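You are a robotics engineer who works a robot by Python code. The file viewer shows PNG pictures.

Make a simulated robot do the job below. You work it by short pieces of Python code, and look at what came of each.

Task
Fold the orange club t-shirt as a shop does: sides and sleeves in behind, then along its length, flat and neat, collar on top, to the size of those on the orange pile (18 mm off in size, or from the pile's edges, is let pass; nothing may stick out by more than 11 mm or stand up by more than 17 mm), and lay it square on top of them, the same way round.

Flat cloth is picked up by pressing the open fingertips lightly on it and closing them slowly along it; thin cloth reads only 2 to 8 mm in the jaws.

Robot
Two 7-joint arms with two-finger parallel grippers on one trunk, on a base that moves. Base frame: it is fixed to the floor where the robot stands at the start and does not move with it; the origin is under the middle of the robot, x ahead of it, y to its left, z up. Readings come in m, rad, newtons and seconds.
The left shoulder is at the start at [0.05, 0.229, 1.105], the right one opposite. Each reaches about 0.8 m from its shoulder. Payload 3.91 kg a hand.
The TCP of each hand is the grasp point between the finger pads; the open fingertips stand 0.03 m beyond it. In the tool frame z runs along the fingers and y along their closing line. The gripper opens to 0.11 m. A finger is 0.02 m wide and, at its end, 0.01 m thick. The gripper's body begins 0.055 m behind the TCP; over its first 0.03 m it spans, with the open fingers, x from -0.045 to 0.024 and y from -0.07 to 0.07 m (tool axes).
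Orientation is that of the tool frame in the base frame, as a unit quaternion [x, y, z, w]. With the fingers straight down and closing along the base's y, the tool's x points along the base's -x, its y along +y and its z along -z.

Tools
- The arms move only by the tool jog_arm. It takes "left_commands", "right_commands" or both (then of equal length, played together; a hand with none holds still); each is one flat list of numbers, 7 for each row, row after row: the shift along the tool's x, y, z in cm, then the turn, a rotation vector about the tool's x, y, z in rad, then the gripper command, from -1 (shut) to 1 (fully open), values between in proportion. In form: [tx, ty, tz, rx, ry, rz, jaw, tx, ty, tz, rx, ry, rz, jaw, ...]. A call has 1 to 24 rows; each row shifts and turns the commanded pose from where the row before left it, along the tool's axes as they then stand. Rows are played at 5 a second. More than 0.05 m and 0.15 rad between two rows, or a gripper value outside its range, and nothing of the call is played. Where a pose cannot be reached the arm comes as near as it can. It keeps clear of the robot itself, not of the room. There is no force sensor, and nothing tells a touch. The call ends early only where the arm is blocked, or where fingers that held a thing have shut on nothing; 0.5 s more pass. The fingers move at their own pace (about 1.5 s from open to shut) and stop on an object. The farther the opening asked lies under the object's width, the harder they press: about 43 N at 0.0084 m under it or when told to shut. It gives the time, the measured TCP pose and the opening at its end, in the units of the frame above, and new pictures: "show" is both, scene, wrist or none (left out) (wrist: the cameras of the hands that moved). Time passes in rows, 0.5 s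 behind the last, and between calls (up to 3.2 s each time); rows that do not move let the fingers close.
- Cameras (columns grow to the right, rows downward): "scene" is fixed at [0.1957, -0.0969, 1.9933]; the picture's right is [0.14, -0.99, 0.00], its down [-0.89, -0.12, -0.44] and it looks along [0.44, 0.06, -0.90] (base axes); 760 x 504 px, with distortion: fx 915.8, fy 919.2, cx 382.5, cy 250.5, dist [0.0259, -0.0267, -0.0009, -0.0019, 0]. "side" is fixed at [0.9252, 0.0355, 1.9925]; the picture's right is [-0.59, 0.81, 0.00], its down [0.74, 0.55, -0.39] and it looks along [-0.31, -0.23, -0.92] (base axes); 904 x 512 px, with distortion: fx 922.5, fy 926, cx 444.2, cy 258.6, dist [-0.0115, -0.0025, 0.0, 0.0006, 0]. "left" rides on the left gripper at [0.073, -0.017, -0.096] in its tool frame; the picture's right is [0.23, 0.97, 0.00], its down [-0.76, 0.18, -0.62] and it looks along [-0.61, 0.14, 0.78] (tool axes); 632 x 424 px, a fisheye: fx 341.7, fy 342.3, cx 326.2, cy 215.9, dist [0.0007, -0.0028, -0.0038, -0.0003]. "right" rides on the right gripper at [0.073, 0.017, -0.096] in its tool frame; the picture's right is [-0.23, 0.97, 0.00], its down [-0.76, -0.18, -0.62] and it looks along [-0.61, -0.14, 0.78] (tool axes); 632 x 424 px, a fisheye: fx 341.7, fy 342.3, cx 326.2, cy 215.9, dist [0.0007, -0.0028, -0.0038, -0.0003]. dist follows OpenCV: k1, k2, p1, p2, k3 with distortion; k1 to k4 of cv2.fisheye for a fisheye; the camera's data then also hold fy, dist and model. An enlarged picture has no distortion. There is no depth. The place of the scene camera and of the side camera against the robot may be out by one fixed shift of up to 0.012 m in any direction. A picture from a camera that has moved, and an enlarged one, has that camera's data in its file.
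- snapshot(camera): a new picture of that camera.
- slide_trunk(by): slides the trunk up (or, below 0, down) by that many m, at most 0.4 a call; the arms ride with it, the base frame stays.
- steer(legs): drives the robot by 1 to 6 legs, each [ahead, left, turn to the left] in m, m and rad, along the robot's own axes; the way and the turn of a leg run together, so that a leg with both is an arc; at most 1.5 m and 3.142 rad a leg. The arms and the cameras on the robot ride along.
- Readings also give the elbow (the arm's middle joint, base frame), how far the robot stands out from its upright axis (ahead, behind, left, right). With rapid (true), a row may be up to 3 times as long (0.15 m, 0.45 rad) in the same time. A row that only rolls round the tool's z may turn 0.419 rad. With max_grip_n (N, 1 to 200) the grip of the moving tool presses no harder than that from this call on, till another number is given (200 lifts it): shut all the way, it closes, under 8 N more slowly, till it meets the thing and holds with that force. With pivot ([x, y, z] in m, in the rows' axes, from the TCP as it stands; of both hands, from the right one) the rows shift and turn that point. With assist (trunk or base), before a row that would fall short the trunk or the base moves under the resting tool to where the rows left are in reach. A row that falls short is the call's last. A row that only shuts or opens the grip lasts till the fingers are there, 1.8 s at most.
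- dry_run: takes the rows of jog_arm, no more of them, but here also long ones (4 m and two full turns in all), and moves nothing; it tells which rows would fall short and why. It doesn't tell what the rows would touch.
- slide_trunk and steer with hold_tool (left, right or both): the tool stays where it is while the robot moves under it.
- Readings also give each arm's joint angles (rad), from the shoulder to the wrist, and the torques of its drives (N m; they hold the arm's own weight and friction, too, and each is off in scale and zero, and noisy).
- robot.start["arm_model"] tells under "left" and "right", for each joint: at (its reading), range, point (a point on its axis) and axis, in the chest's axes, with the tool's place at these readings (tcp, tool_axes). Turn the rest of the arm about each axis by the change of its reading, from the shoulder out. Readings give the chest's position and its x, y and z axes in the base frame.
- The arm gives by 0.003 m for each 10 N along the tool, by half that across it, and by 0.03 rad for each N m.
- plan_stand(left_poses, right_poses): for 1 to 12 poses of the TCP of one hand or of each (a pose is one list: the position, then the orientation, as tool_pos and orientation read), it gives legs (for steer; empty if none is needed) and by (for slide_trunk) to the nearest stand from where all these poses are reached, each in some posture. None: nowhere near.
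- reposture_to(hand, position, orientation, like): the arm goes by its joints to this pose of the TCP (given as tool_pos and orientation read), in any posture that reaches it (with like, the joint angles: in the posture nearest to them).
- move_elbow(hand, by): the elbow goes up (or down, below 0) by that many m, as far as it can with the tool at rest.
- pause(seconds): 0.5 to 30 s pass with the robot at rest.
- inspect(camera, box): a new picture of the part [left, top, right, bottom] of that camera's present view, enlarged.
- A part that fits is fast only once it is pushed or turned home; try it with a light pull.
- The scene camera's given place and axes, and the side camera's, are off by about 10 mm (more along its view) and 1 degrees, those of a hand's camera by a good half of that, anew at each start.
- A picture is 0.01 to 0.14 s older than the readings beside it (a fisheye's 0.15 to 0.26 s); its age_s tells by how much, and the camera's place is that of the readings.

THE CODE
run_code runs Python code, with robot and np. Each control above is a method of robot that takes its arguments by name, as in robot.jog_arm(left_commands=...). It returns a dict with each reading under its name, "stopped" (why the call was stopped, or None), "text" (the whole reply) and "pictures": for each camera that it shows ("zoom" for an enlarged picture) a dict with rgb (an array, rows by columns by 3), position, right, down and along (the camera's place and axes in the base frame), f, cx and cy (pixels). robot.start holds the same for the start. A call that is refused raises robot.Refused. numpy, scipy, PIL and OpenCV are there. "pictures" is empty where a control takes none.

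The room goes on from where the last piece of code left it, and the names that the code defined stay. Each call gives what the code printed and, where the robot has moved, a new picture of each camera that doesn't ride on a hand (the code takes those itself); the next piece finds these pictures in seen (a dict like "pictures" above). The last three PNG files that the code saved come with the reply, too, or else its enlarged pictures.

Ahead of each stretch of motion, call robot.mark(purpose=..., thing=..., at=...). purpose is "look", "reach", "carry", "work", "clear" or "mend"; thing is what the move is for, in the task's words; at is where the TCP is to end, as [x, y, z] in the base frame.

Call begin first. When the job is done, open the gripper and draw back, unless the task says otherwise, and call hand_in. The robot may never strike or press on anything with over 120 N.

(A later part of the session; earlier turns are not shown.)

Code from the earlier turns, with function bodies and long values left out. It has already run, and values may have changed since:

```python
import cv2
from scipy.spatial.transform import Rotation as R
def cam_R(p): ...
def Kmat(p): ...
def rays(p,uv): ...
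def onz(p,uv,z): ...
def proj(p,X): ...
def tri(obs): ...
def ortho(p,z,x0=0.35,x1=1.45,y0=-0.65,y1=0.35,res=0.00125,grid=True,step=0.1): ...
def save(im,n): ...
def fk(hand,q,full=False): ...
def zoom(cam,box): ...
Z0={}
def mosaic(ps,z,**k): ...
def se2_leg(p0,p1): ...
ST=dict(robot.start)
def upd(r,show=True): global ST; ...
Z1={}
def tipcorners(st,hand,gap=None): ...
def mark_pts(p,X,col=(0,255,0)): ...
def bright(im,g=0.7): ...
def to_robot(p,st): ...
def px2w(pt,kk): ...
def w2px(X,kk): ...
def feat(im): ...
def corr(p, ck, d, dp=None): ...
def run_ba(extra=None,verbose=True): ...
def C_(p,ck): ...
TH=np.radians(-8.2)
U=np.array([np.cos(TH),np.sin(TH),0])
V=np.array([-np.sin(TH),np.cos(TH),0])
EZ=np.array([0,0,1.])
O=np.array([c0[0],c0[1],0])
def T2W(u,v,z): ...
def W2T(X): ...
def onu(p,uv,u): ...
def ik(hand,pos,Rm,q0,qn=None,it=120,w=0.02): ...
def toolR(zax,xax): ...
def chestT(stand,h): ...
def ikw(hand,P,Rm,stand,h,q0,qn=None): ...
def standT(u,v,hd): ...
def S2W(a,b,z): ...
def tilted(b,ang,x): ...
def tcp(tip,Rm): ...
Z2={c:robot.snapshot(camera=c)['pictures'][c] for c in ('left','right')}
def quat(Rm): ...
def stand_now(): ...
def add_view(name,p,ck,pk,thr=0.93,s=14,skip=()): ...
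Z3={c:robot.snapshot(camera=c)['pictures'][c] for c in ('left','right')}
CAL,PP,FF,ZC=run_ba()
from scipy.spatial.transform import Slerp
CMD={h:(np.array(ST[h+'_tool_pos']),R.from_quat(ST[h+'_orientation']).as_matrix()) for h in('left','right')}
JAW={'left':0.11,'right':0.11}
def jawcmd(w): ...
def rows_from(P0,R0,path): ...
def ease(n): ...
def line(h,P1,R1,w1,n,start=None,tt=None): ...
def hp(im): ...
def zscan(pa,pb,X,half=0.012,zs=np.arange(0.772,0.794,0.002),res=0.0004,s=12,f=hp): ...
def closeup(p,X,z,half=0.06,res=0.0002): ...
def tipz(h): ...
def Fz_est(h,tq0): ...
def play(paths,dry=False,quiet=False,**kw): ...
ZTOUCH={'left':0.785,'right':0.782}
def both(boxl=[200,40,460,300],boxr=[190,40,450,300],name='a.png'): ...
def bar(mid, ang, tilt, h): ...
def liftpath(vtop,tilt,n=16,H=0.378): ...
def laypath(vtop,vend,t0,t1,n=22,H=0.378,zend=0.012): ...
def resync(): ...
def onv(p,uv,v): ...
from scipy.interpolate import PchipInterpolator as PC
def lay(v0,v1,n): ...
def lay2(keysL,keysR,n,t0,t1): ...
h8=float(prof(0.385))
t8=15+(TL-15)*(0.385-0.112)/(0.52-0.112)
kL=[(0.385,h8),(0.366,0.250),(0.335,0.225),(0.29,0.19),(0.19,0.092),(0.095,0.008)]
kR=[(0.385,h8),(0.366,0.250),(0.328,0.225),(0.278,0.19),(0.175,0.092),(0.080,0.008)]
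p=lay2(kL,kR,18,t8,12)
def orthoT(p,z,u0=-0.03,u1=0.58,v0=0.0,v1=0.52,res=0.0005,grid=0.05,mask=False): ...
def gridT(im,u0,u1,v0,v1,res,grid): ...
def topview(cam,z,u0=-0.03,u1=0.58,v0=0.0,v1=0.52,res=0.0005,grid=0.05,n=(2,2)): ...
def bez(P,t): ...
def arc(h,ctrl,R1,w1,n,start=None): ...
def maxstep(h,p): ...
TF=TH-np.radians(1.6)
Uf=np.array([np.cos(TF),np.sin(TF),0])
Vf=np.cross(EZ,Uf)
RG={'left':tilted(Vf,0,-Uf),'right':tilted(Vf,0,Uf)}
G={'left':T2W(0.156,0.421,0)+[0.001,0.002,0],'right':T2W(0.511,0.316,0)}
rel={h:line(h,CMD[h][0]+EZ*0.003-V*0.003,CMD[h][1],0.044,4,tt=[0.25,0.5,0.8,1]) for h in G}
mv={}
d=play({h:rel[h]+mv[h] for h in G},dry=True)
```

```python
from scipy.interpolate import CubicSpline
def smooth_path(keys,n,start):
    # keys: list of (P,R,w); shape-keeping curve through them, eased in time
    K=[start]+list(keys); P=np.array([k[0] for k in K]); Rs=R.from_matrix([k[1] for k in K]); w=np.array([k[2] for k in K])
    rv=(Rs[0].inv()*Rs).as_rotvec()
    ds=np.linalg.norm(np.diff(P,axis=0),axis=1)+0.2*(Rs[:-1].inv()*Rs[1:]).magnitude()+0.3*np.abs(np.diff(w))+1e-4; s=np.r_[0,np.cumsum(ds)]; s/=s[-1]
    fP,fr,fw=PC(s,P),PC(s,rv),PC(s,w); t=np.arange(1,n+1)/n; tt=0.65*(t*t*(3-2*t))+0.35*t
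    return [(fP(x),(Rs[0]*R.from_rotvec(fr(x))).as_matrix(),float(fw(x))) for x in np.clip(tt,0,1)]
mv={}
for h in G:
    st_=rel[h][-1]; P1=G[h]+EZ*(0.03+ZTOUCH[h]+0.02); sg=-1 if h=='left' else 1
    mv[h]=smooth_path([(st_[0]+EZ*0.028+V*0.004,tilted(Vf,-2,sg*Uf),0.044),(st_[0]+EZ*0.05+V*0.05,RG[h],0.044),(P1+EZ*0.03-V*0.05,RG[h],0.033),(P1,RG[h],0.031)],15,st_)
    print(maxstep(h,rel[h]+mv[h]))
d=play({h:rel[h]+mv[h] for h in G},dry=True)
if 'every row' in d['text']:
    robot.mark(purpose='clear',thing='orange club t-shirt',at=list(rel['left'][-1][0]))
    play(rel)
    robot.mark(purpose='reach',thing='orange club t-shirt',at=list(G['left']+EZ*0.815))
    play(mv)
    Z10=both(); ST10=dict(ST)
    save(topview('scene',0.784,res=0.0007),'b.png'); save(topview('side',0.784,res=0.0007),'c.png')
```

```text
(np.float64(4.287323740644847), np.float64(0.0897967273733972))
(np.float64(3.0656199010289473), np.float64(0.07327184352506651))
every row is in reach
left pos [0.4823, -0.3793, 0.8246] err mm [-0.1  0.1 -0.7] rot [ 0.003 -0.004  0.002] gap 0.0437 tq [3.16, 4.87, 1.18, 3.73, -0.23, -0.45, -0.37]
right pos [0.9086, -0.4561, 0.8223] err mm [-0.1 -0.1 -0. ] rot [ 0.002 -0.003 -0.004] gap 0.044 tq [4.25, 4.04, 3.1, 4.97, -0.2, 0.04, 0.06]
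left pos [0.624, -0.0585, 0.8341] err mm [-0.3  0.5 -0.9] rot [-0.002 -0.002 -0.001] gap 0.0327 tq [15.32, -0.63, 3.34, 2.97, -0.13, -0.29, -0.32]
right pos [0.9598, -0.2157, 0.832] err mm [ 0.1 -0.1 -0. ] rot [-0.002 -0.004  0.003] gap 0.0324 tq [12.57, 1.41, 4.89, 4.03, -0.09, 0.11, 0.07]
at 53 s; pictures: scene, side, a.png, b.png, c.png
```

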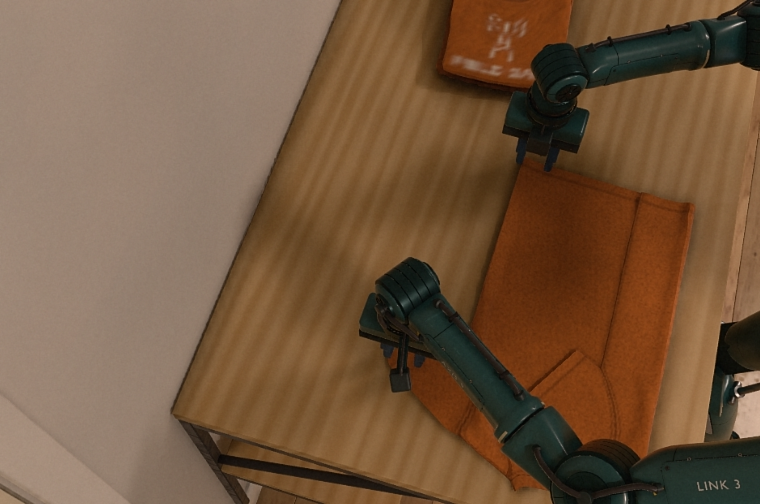

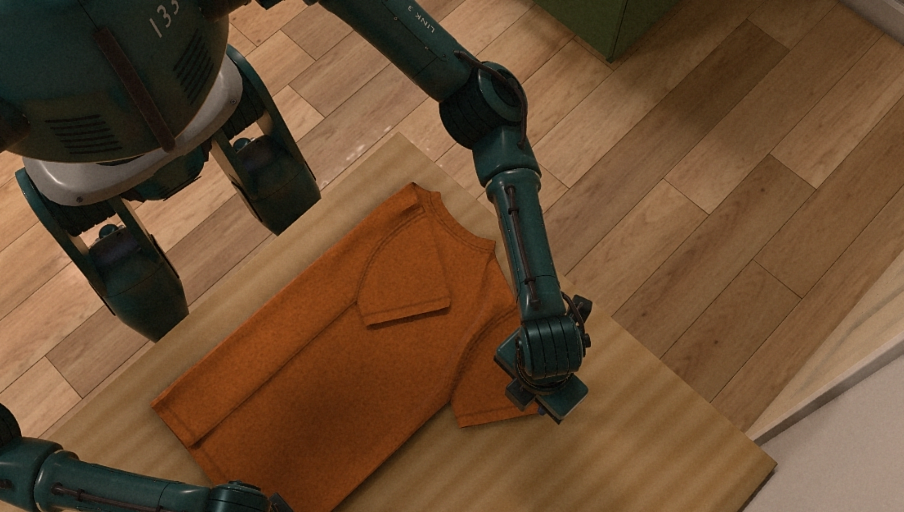

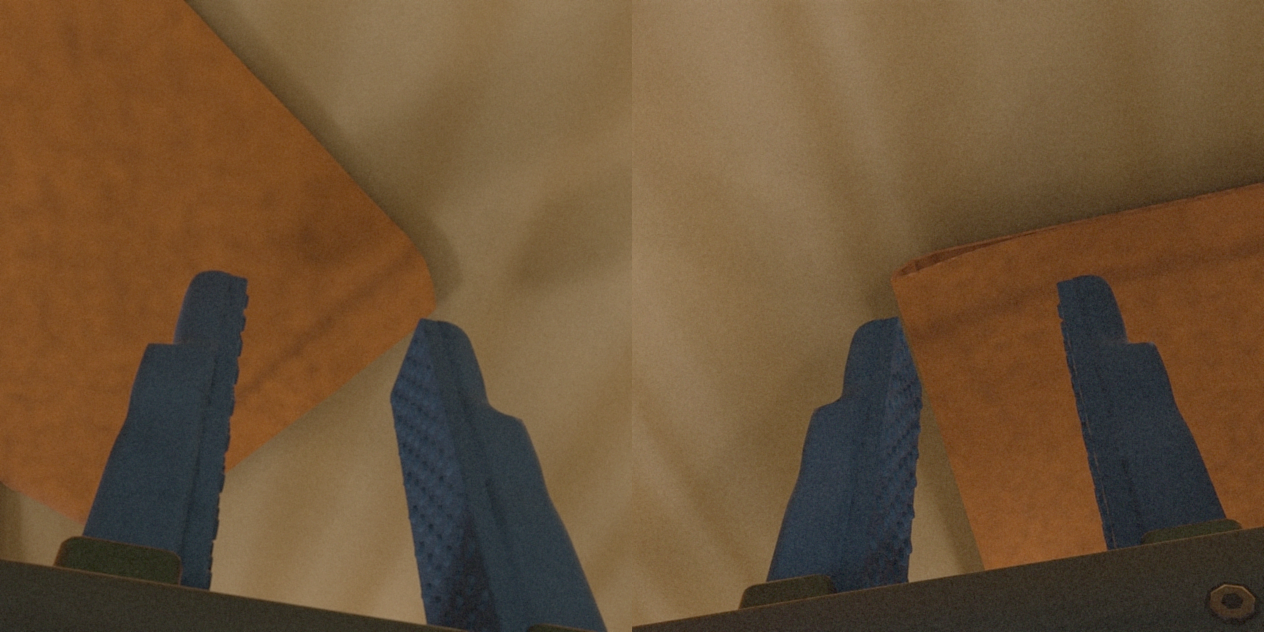

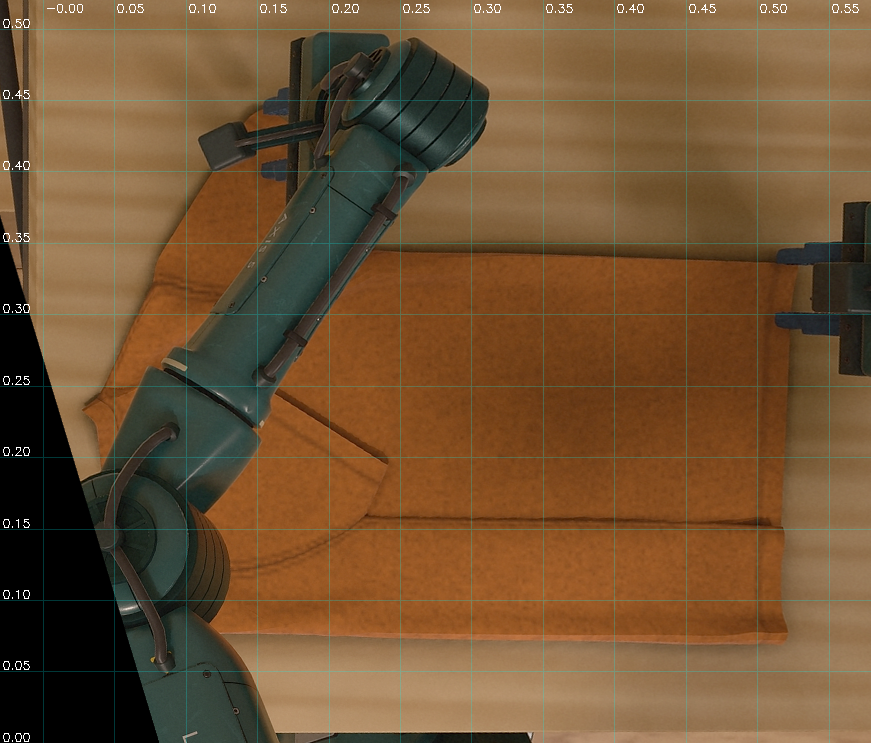

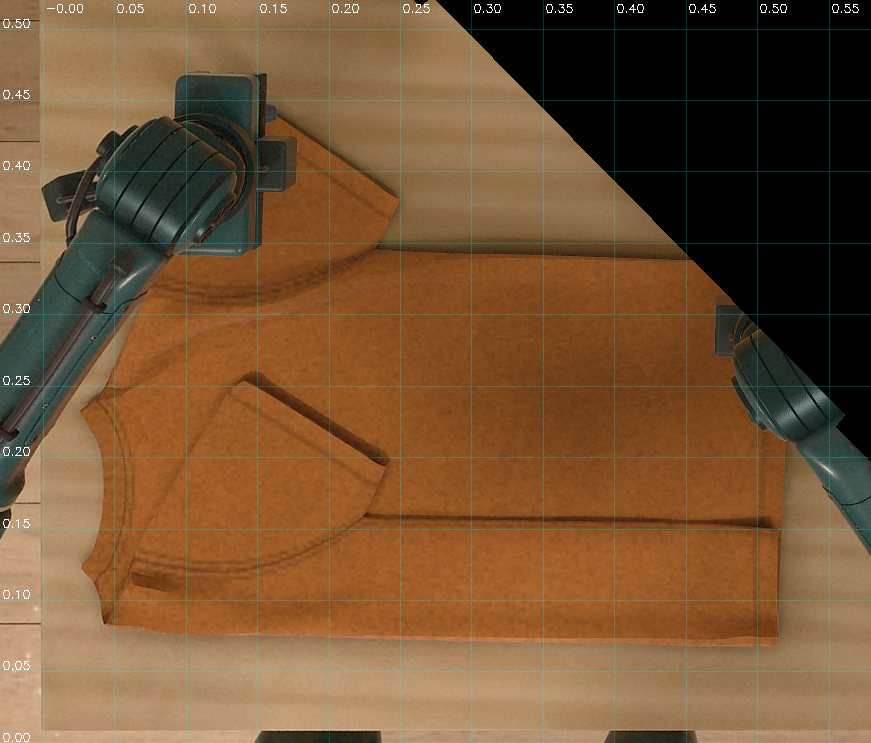

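```python
def footprint(h,P,Rm,w):
    out=[]
    for sy in (-1,1):
        out.append(np.array([P+Rm@np.array([sx*0.01,sy*(w/2+t),0.03]) for sx,t in ((-1,0),(1,0),(1,0.01),(-1,0.01))]))
    return out
def closeT(p,X,z,half=0.06,res=0.0002,fps=(),grid=0.02):
    u,v,_=W2T(X)[0]; u=round(u,3); v=round(v,3); im=bright(orthoT(p,z,u-half,u+half,v-half,v+half,res,0))
    im=gridT(im,u-half,u+half,v-half,v+half,res,grid)
    for f in fps:
        t=W2T(f); px=np.c_[(t[:,0]-(u-half))/res,((v+half)-t[:,1])/res].astype(np.int32); cv2.polylines(im,[px],True,(0,255,0),1)
    return im
ims=[]
for h,k in (('left','l'),('right','r')):
    P=np.array(ST[h+'_tool_pos']); ims.append(closeT(C_(Z10[k],h),P,ZTOUCH[h]+0.001,fps=footprint(h,P,CMD[h][1],ST[h+'_finger_gap'])))
save(np.hstack(ims),'a.png')
```

```text
at 53 s; pictures: a.png
```

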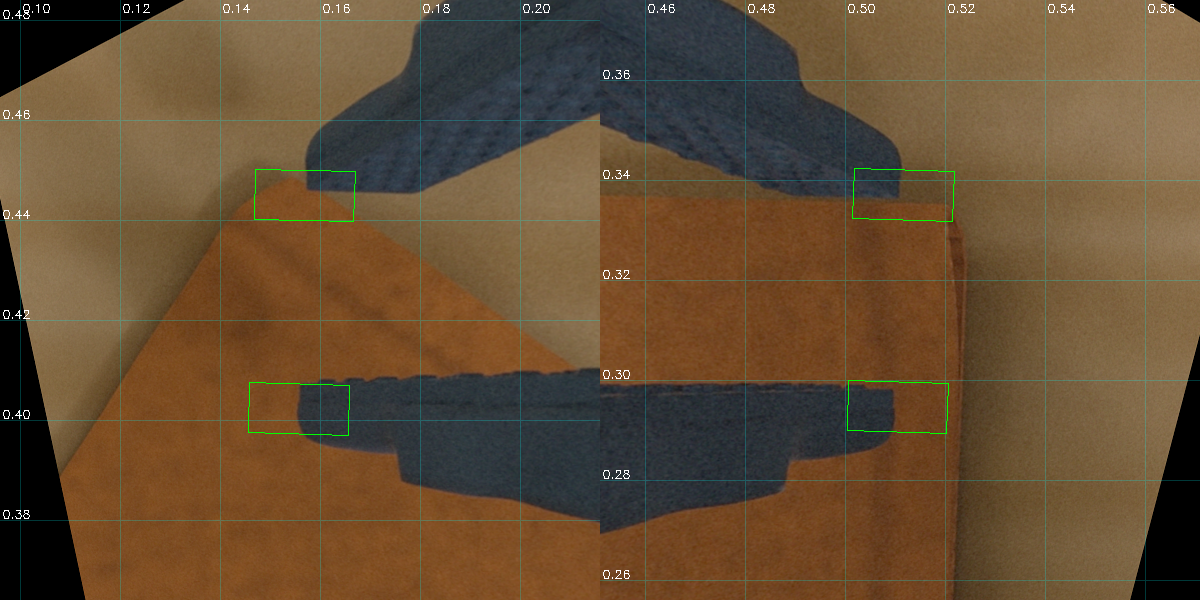

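```python
G={'left':T2W(0.154,0.4225,0),'right':T2W(0.509,0.3135,0)}
TQ0={h:np.array(ST[h+'_joint torques']) for h in G}
robot.mark(purpose='reach',thing='orange club t-shirt',at=list(G['left']+EZ*0.812))
zc={h:ZTOUCH[h]-0.003 for h in G}
r=play({h:line(h,G[h]+EZ*(0.03+zc[h]),RG[h],JAW[h],4) for h in G})
ok=True
for h in G:
    F=Fz_est(h,TQ0[h]); print(h,'lag',tipz(h)-zc[h],'F',F); ok&=(tipz(h)-zc[h]>0.0012)
Z11=both(name='b.png')
if ok:
    robot.mark(purpose='work',thing='orange club t-shirt',at=list(G['left']+EZ*0.812))
    ws=list(np.linspace(0.032,0,7)[1:])+[0,0]
    r=play({h:[(*CMD[h],w) for w in ws] for h in G}); Z12=both()
```

```text
left pos [0.6222, -0.0584, 0.8149] err mm [0.7 0.8 2.9] rot [ 0.004 -0.004  0.001] gap 0.0308 tq [12.3, -1.22, 1.88, 2.21, 0.25, -0.32, -0.39]
right pos [0.9579, -0.217, 0.8119] err mm [0.5 0.7 2.9] rot [-0.    -0.004  0.003] gap 0.0297 tq [11.14, 0.12, 3.31, 2.76, 0.05, 0.32, 0.04]
left lag 0.0028999999999999027 F 5.785861904924926
right lag 0.0028999999999999027 F 4.022161399795141
left pos [0.6223, -0.0589, 0.8149] err mm [0.8 0.3 2.9] rot [ 0.003 -0.006  0.001] gap 0.0024 tq [12.83, -0.85, 1.63, 1.72, -0.08, -0.23, -0.36]
right pos [0.9575, -0.217, 0.8121] err mm [0.1 0.7 3.1] rot [-0.    -0.002 -0.003] gap 0.0062 tq [10.55, 0.91, 3.55, 2.83, 0.01, 0.29, 0.03]
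at 62 s; pictures: scene, side, b.png, a.png
```

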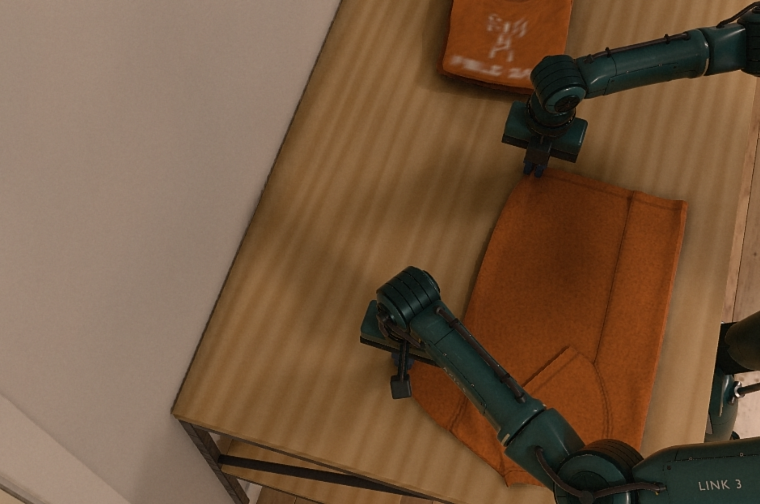

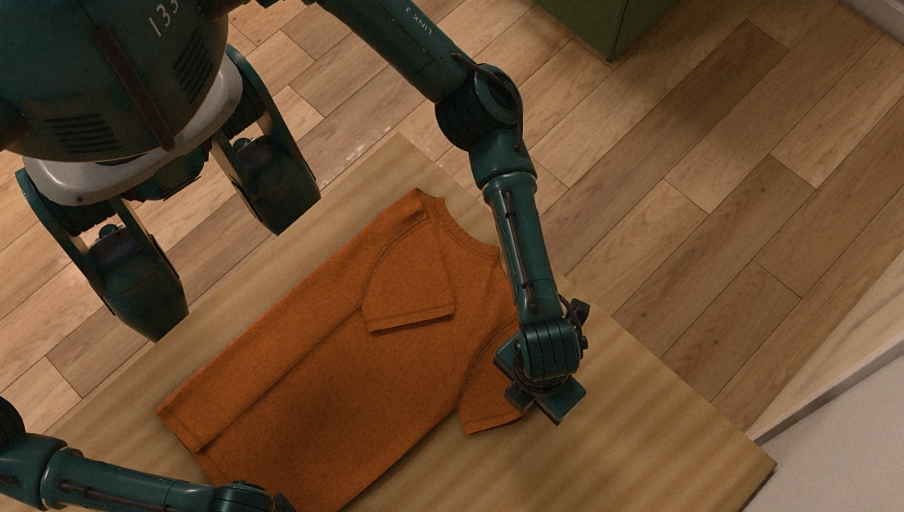

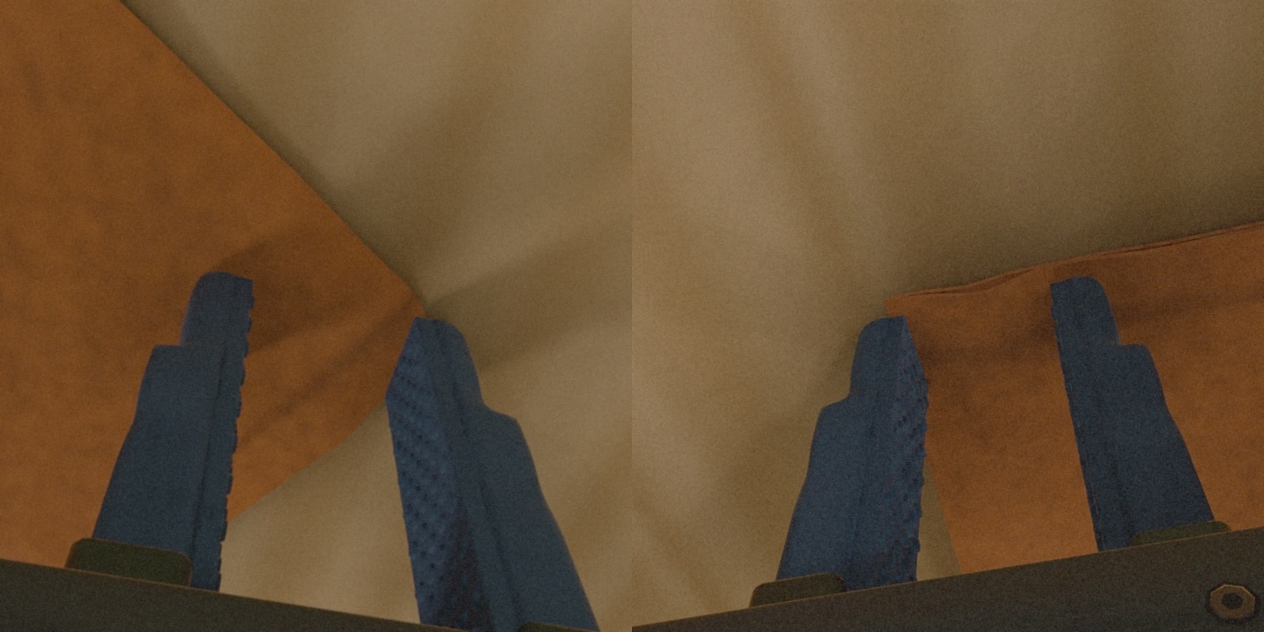

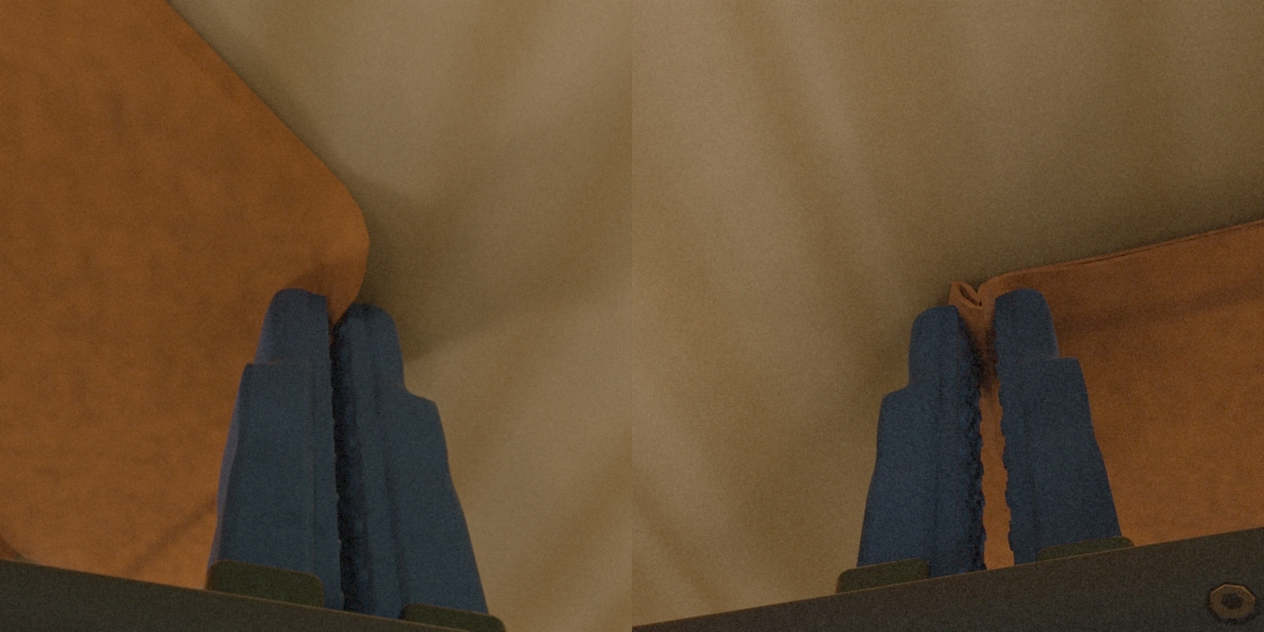

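```python
save(topview('scene',0.786,res=0.0005,v0=0.03,v1=0.48),'a.png'); save(topview('side',0.786,res=0.0005,v0=0.03,v1=0.48),'b.png')
```

```text
at 62 s; pictures: a.png, b.png
```

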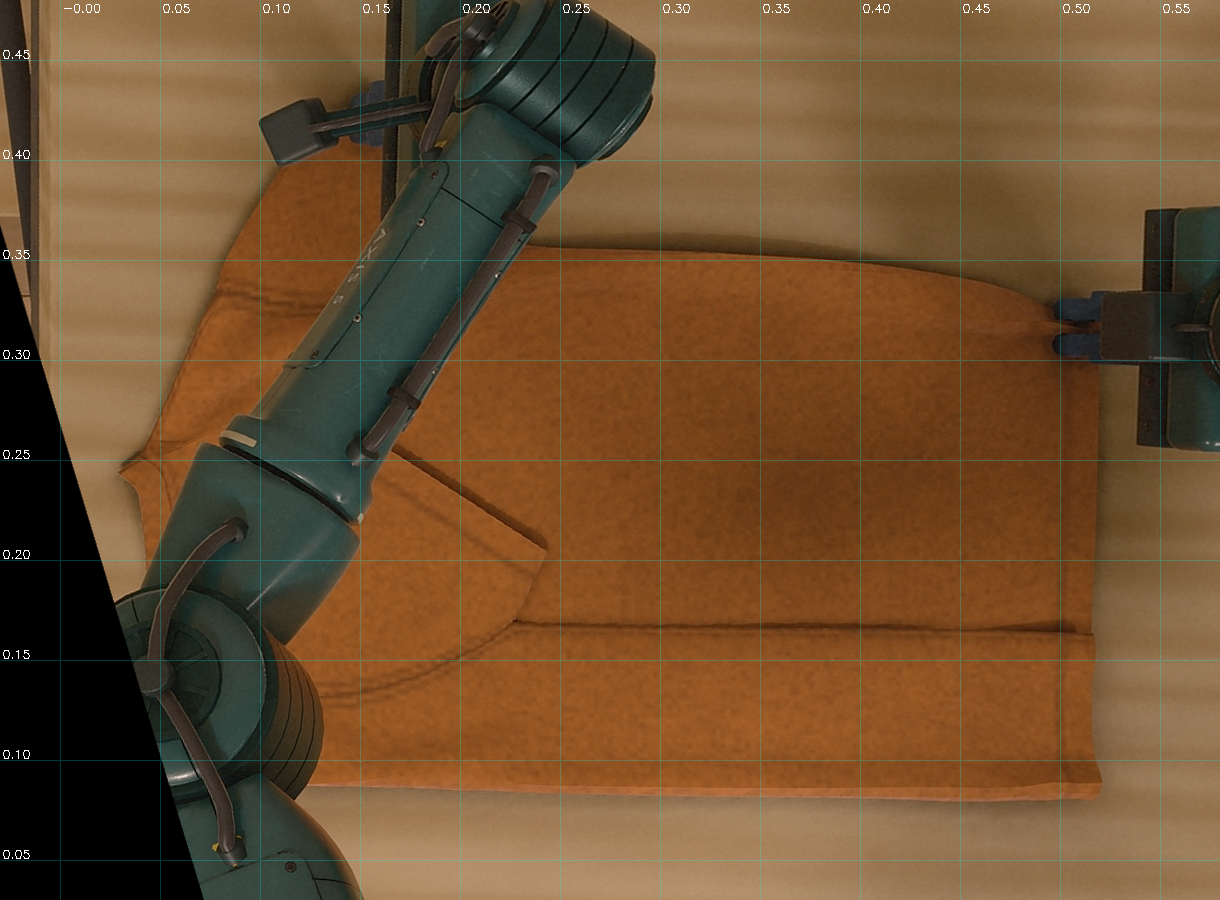

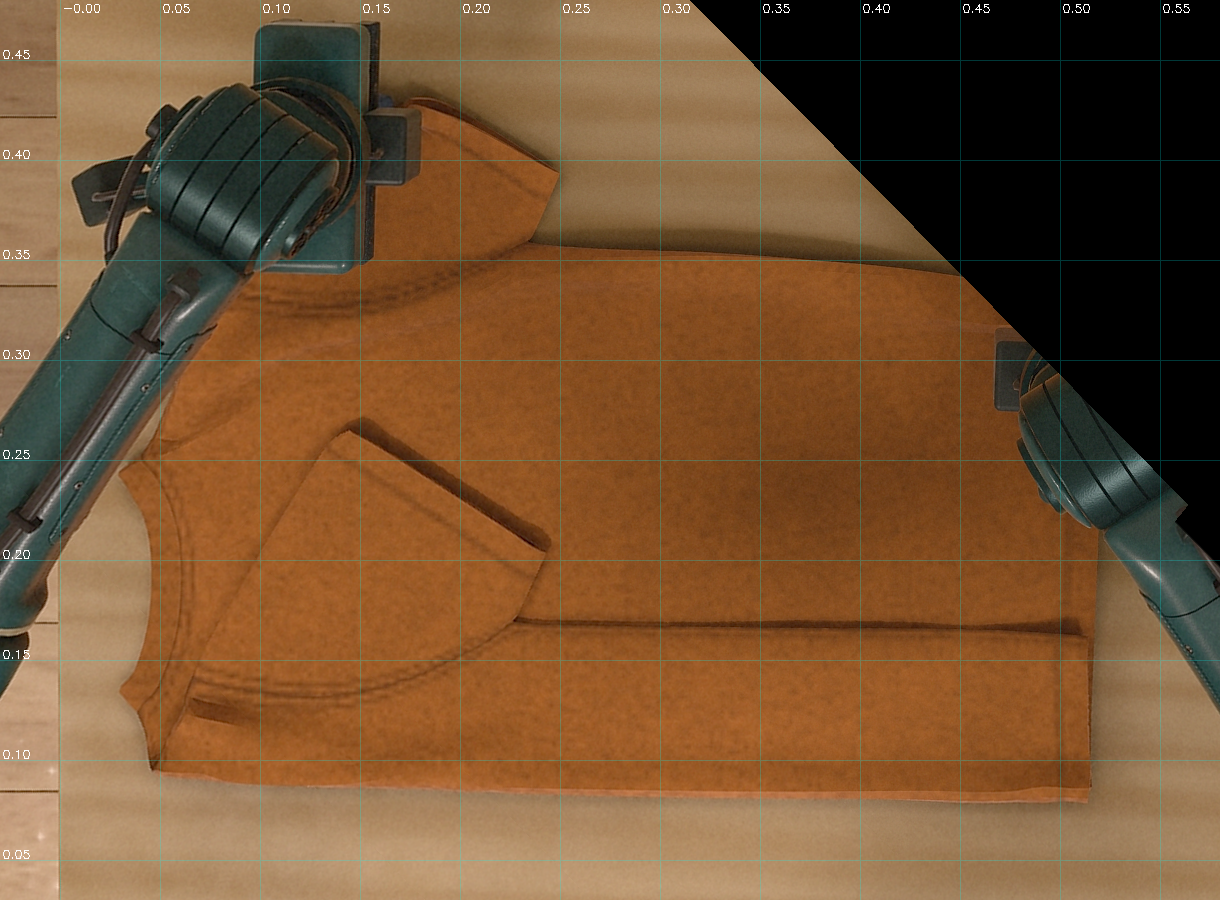

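```python
def tipof(h): P,Rm=CMD[h]; return P+0.03*Rm[:,2]
END={'left':T2W(0.149,0.144,0.785+0.016),'right':T2W(0.508,0.2415,0.782+0.013)}; HT={'left':0.115,'right':0.036}; TE=28
def foldpath(END,HT,Rend,n,w=0,p=1.0):
    out={}
    for h in END:
        t0=tipof(h); s=Slerp([0,1],R.from_matrix([CMD[h][1],Rend[h]])); out[h]=[]
        tt=np.arange(1,n+1)/n; tt=0.7*(tt*tt*(3-2*tt))+0.3*tt
        for t in np.clip(tt,0,1):
            c=(1-np.cos(np.pi*t))/2; c=0.75*c+0.25*t
            tip=t0+(END[h]-t0)*c+EZ*HT[h]*max(np.sin(np.pi*t),0)**p; Rm=s(min(c,1)).as_matrix(); out[h].append((tcp(tip,Rm),Rm,w))
    return out
Rend={'left':tilted(Vf,TE,-Uf),'right':tilted(Vf,TE,Uf)}
p=foldpath(END,HT,Rend,20); print([maxstep(h,p[h]) for h in p])
print(np.round([W2T(x[0]+0.03*x[1][:,2])[0,1:] for x in p['left']],3).tolist())
d=play(p,dry=True)
if 'every row' in d['text']:
    robot.mark(purpose='work',thing='orange club t-shirt',at=list(p['left'][-1][0]))
    r=play(p); Z13=both([150,0,520,300],[130,0,500,300],'c.png')
    save(topview('scene',0.788,res=0.0006,v0=0.02,v1=0.38),'a.png'); save(topview('side',0.788,res=0.0006,v0=0.02,v1=0.38),'b.png')
```

```text
[(np.float64(2.827807880849222), np.float64(0.046697763761508145)), (np.float64(0.8599211112652416), np.float64(0.046697763761508165))]
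[[0.421, 0.789], [0.418, 0.8], [0.412, 0.814], [0.404, 0.83], [0.393, 0.847], [0.377, 0.864], [0.358, 0.88], [0.335, 0.893], [0.31, 0.902], [0.283, 0.906], [0.257, 0.906], [0.231, 0.9], [0.209, 0.89], [0.189, 0.877], [0.174, 0.862], [0.162, 0.846], [0.154, 0.832], [0.149, 0.819], [0.146, 0.808], [0.144, 0.801]]
every row is in reach
left pos [0.575, -0.3474, 0.8267] err mm [ 0.5  0.6 -0.8] rot [-0.004 -0.002 -0.001] gap 0.0022 tq [4.87, 1.16, 1.62, 4.05, -0.38, -0.41, -0.39]
right pos [0.9439, -0.3025, 0.8221] err mm [0.2 0.2 0.6] rot [-0.004 -0.002 -0.003] gap 0.0032 tq [7.85, 2.67, 4.72, 4.21, -0.42, 0.17, -0.02]
at 67 s; pictures: scene, side, c.png, a.png, b.png
```

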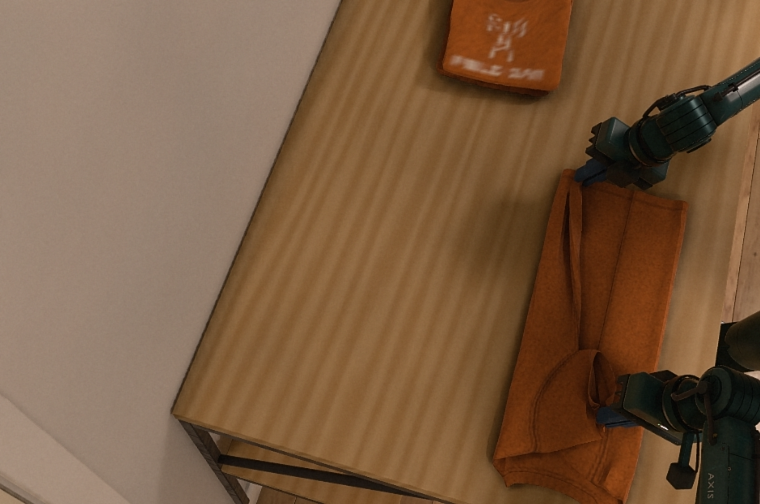

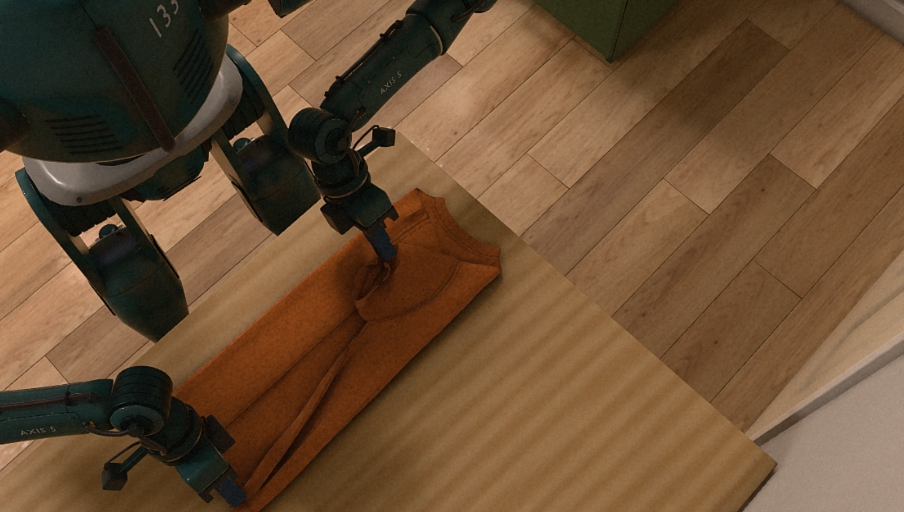

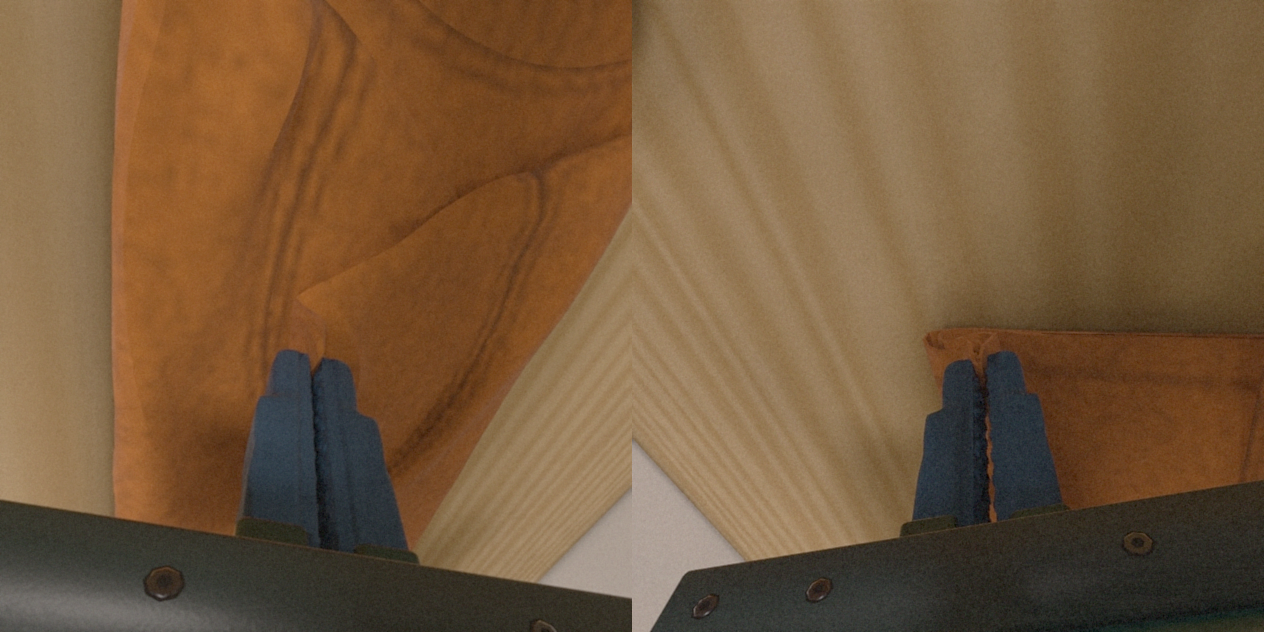

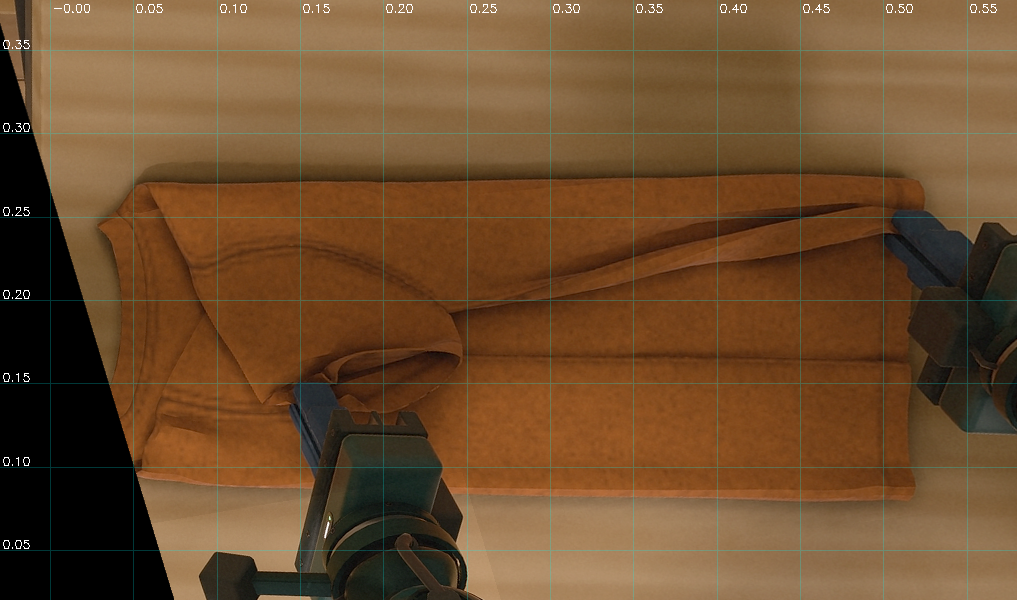

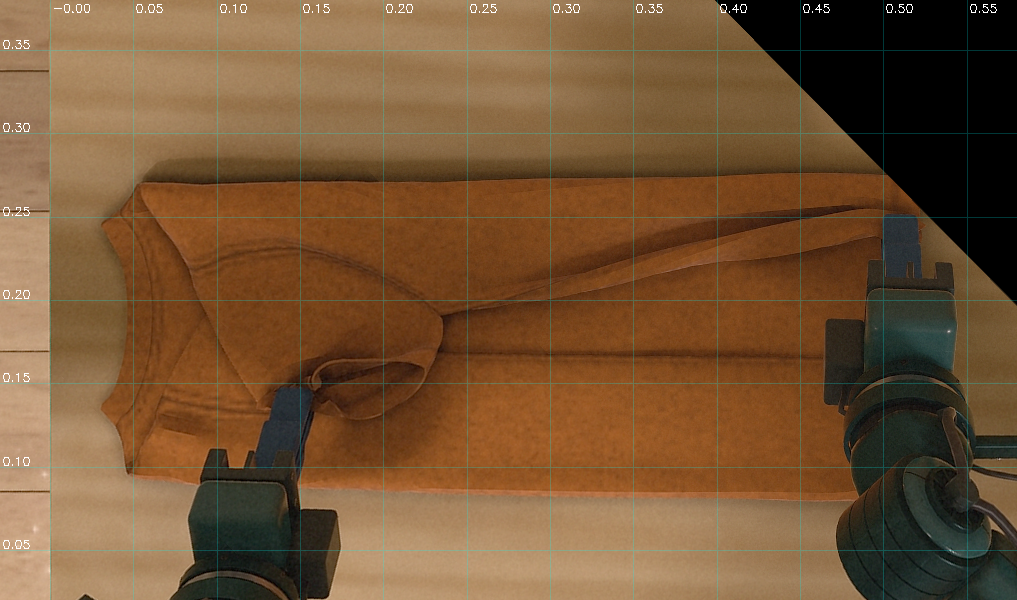

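```python
robot.mark(purpose='work',thing='orange club t-shirt',at=list(CMD['left'][0]+V*0.015))
PL,PR=CMD['left'][0],CMD['right'][0]
p={'left':arc('left',[PL+EZ*0.018+V*0.003,PL+EZ*0.018+V*0.017,PL+V*0.016-EZ*0.002],CMD['left'][1],0,6),'right':line('right',PR-V*0.006,CMD['right'][1],0,6)}
play(p)
save(topview('side',0.788,res=0.0006,v0=0.02,v1=0.38),'a.png')
```

```text
left pos [0.5766, -0.3317, 0.8248] err mm [-0.1  0.5 -0.7] rot [ 0.004  0.001 -0.002] gap 0.0022 tq [4.72, 2.77, 1.73, 4.26, -0.36, -0.35, -0.37]
right pos [0.9427, -0.3082, 0.8224] err mm [-0.1  0.5  0.9] rot [-0.004 -0.002 -0.003] gap 0.0032 tq [7.44, 3.21, 4.44, 4.57, -0.54, 0.25, 0.04]
at 69 s; pictures: scene, side, a.png
```

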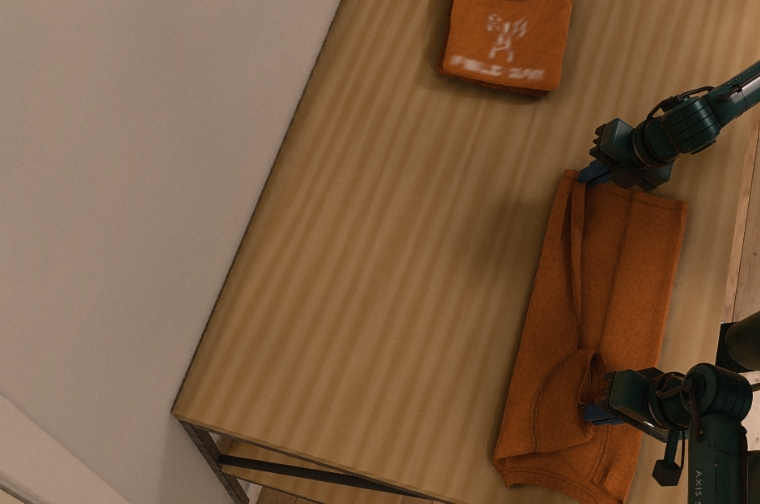

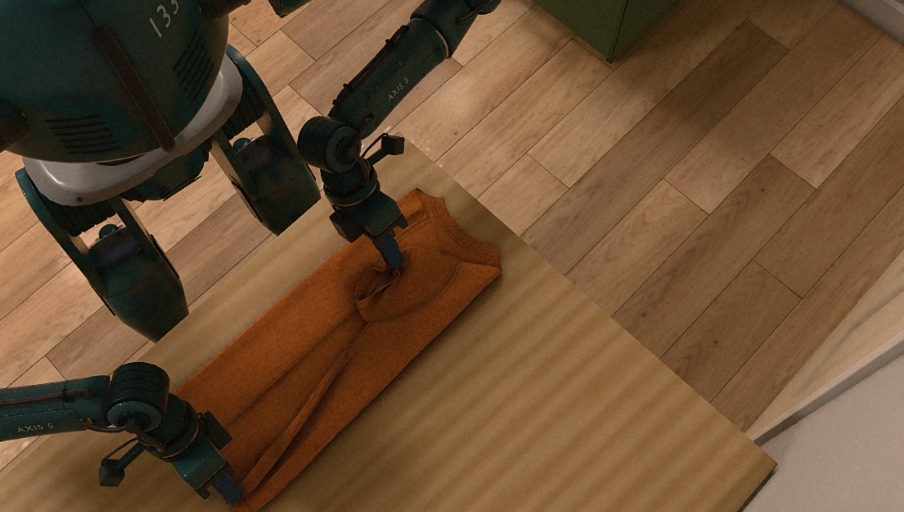

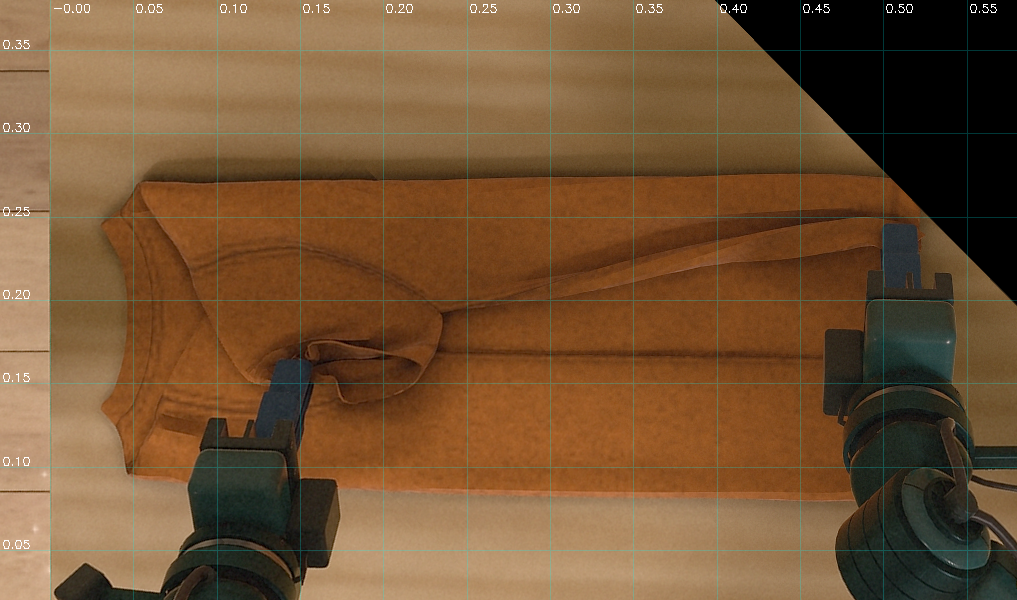

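```python
PL,PR=CMD['left'][0],CMD['right'][0]
robot.mark(purpose='work',thing='orange club t-shirt',at=list(PR-V*0.013))
play({'right':line('right',PR-V*0.013,CMD['right'][1],0,3)})
robot.mark(purpose='clear',thing='orange club t-shirt',at=list(PL-V*0.012+EZ*0.01))
p={}
for h,dv in (('left',0.022),('right',0.012)):
    P0,Rm=CMD[h]; p[h]=[(P0-V*dv*t+EZ*(0.052*t/2)*np.sin(np.radians(TE))*0.85,Rm,0.052*t) for t in (0.2,0.4,0.6,0.8,1,1)]
play(p)
Z14=both([150,0,520,300],[130,0,500,300],'c.png')
save(topview('scene',0.788,res=0.0006,v0=0.02,v1=0.38),'a.png'); save(topview('side',0.788,res=0.0006,v0=0.02,v1=0.38),'b.png')
```

```text
right pos [0.9408, -0.3214, 0.8221] err mm [-0.2  0.1  0.6] rot [-0.004  0.001 -0.004] gap 0.0032 tq [7.27, 3.51, 4.18, 4.41, -0.4, 0.14, 0.02]
left pos [0.5736, -0.3537, 0.835] err mm [-0.   0.3 -0.9] rot [-0.     0.    -0.004] gap 0.0521 tq [5.01, 1.17, 1.83, 4.45, -0.44, -0.29, -0.37]
right pos [0.9394, -0.3335, 0.8322] err mm [ 0.1 -0.1  0.3] rot [-0.     0.    -0.004] gap 0.0516 tq [7.52, 2.86, 4.34, 4.19, -0.3, 0.34, -0.01]
at 72 s; pictures: scene, side, c.png, a.png, b.png
```

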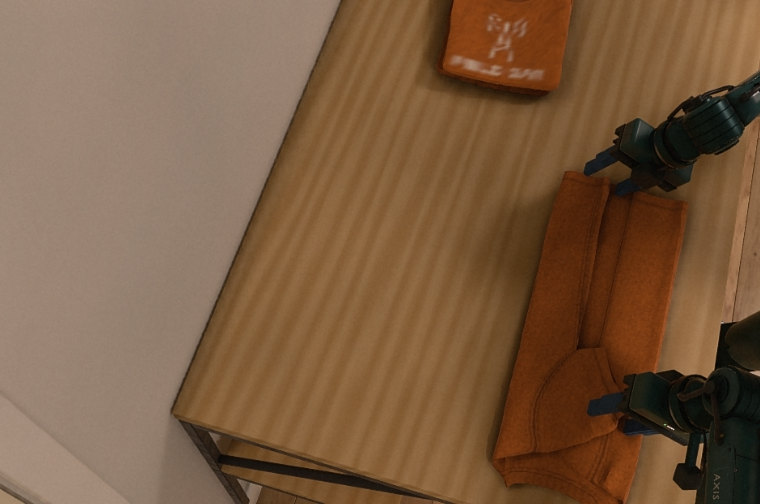

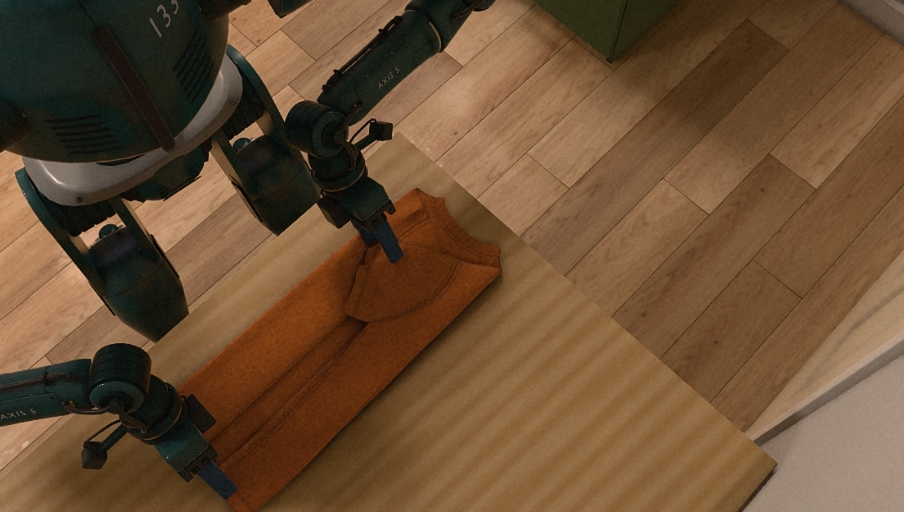

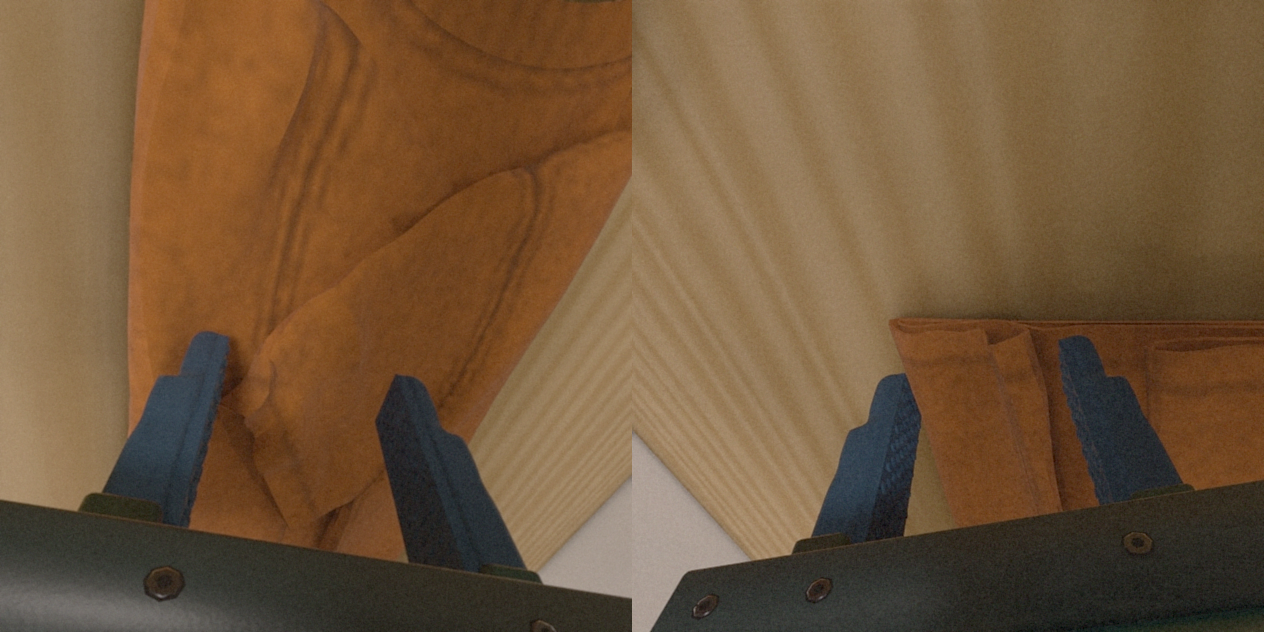

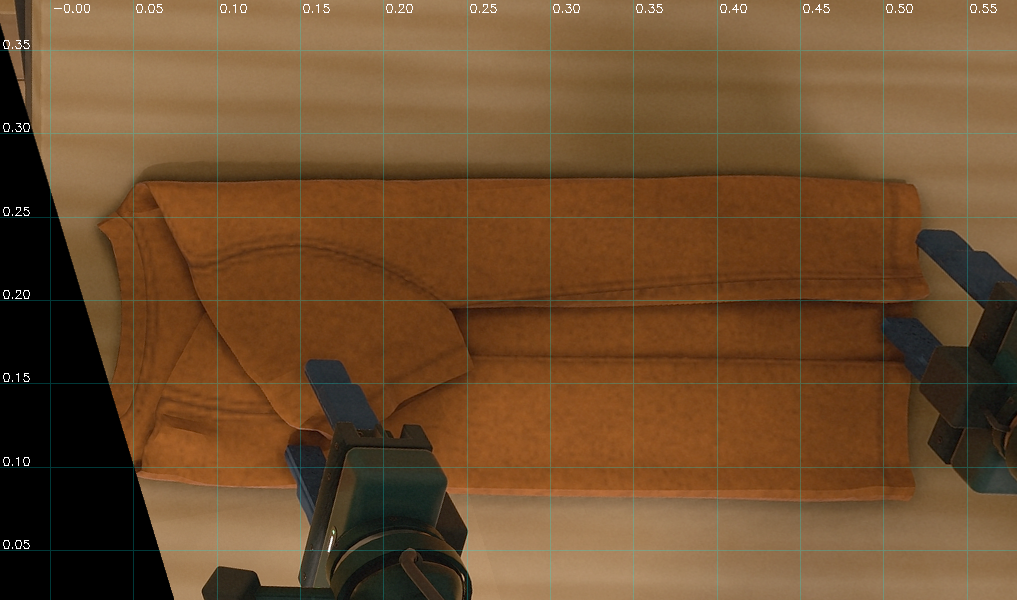

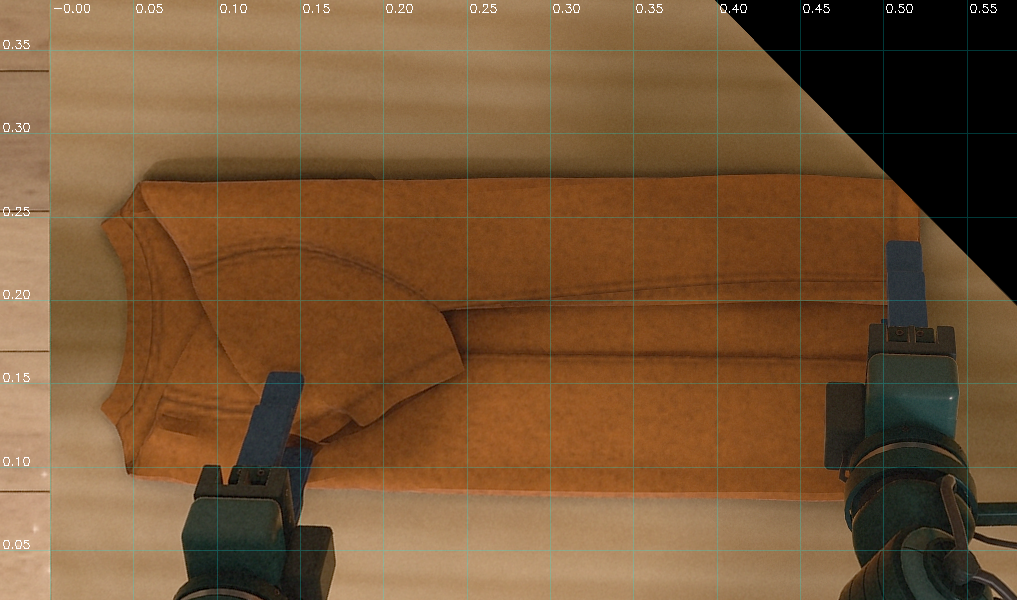

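```python
def CP(p,ck,pk):
    q=corr(p,ck,CAL[ck],PP[pk][:3]); Rw=R.from_rotvec(PP[pk][3:]).as_matrix()
    for k in ('right','down','along'): q[k]=Rw@q[k]
    return q
PV={'sc':C_(Z0['sc_pile'],'scene'),'l1':CP(Z1['pile'],'left','l1'),'l2':CP(Z2['lp'],'left','l2'),'r2':CP(Z2['rp'],'right','r2'),'r3':CP(Z3['r'],'right','r3')}
kw=dict(u0=0.60,u1=0.92,v0=0.28,v1=0.56,res=0.0005,grid=0.02)
ims=[bright(orthoT(PV[k],0.825,**kw)) for k in ('sc','l1','l2','r2')]
save(np.vstack([np.hstack(ims[:2]),np.hstack(ims[2:])]),'a.png')
for k in PV: print(k,W2T(PV[k]['position']))
save(bright(np.hstack([Z2['lp']['rgb'],Z2['rp']['rgb']])),'b.png')
```

```text
sc [[-0.261   0.3295  1.989 ]]
l1 [[0.2431 0.1597 1.2792]]
l2 [[0.2765 0.3523 1.3327]]
r2 [[0.5617 0.0496 1.1862]]
r3 [[0.651  0.3777 0.998 ]]
at 72 s; pictures: a.png, b.png
```

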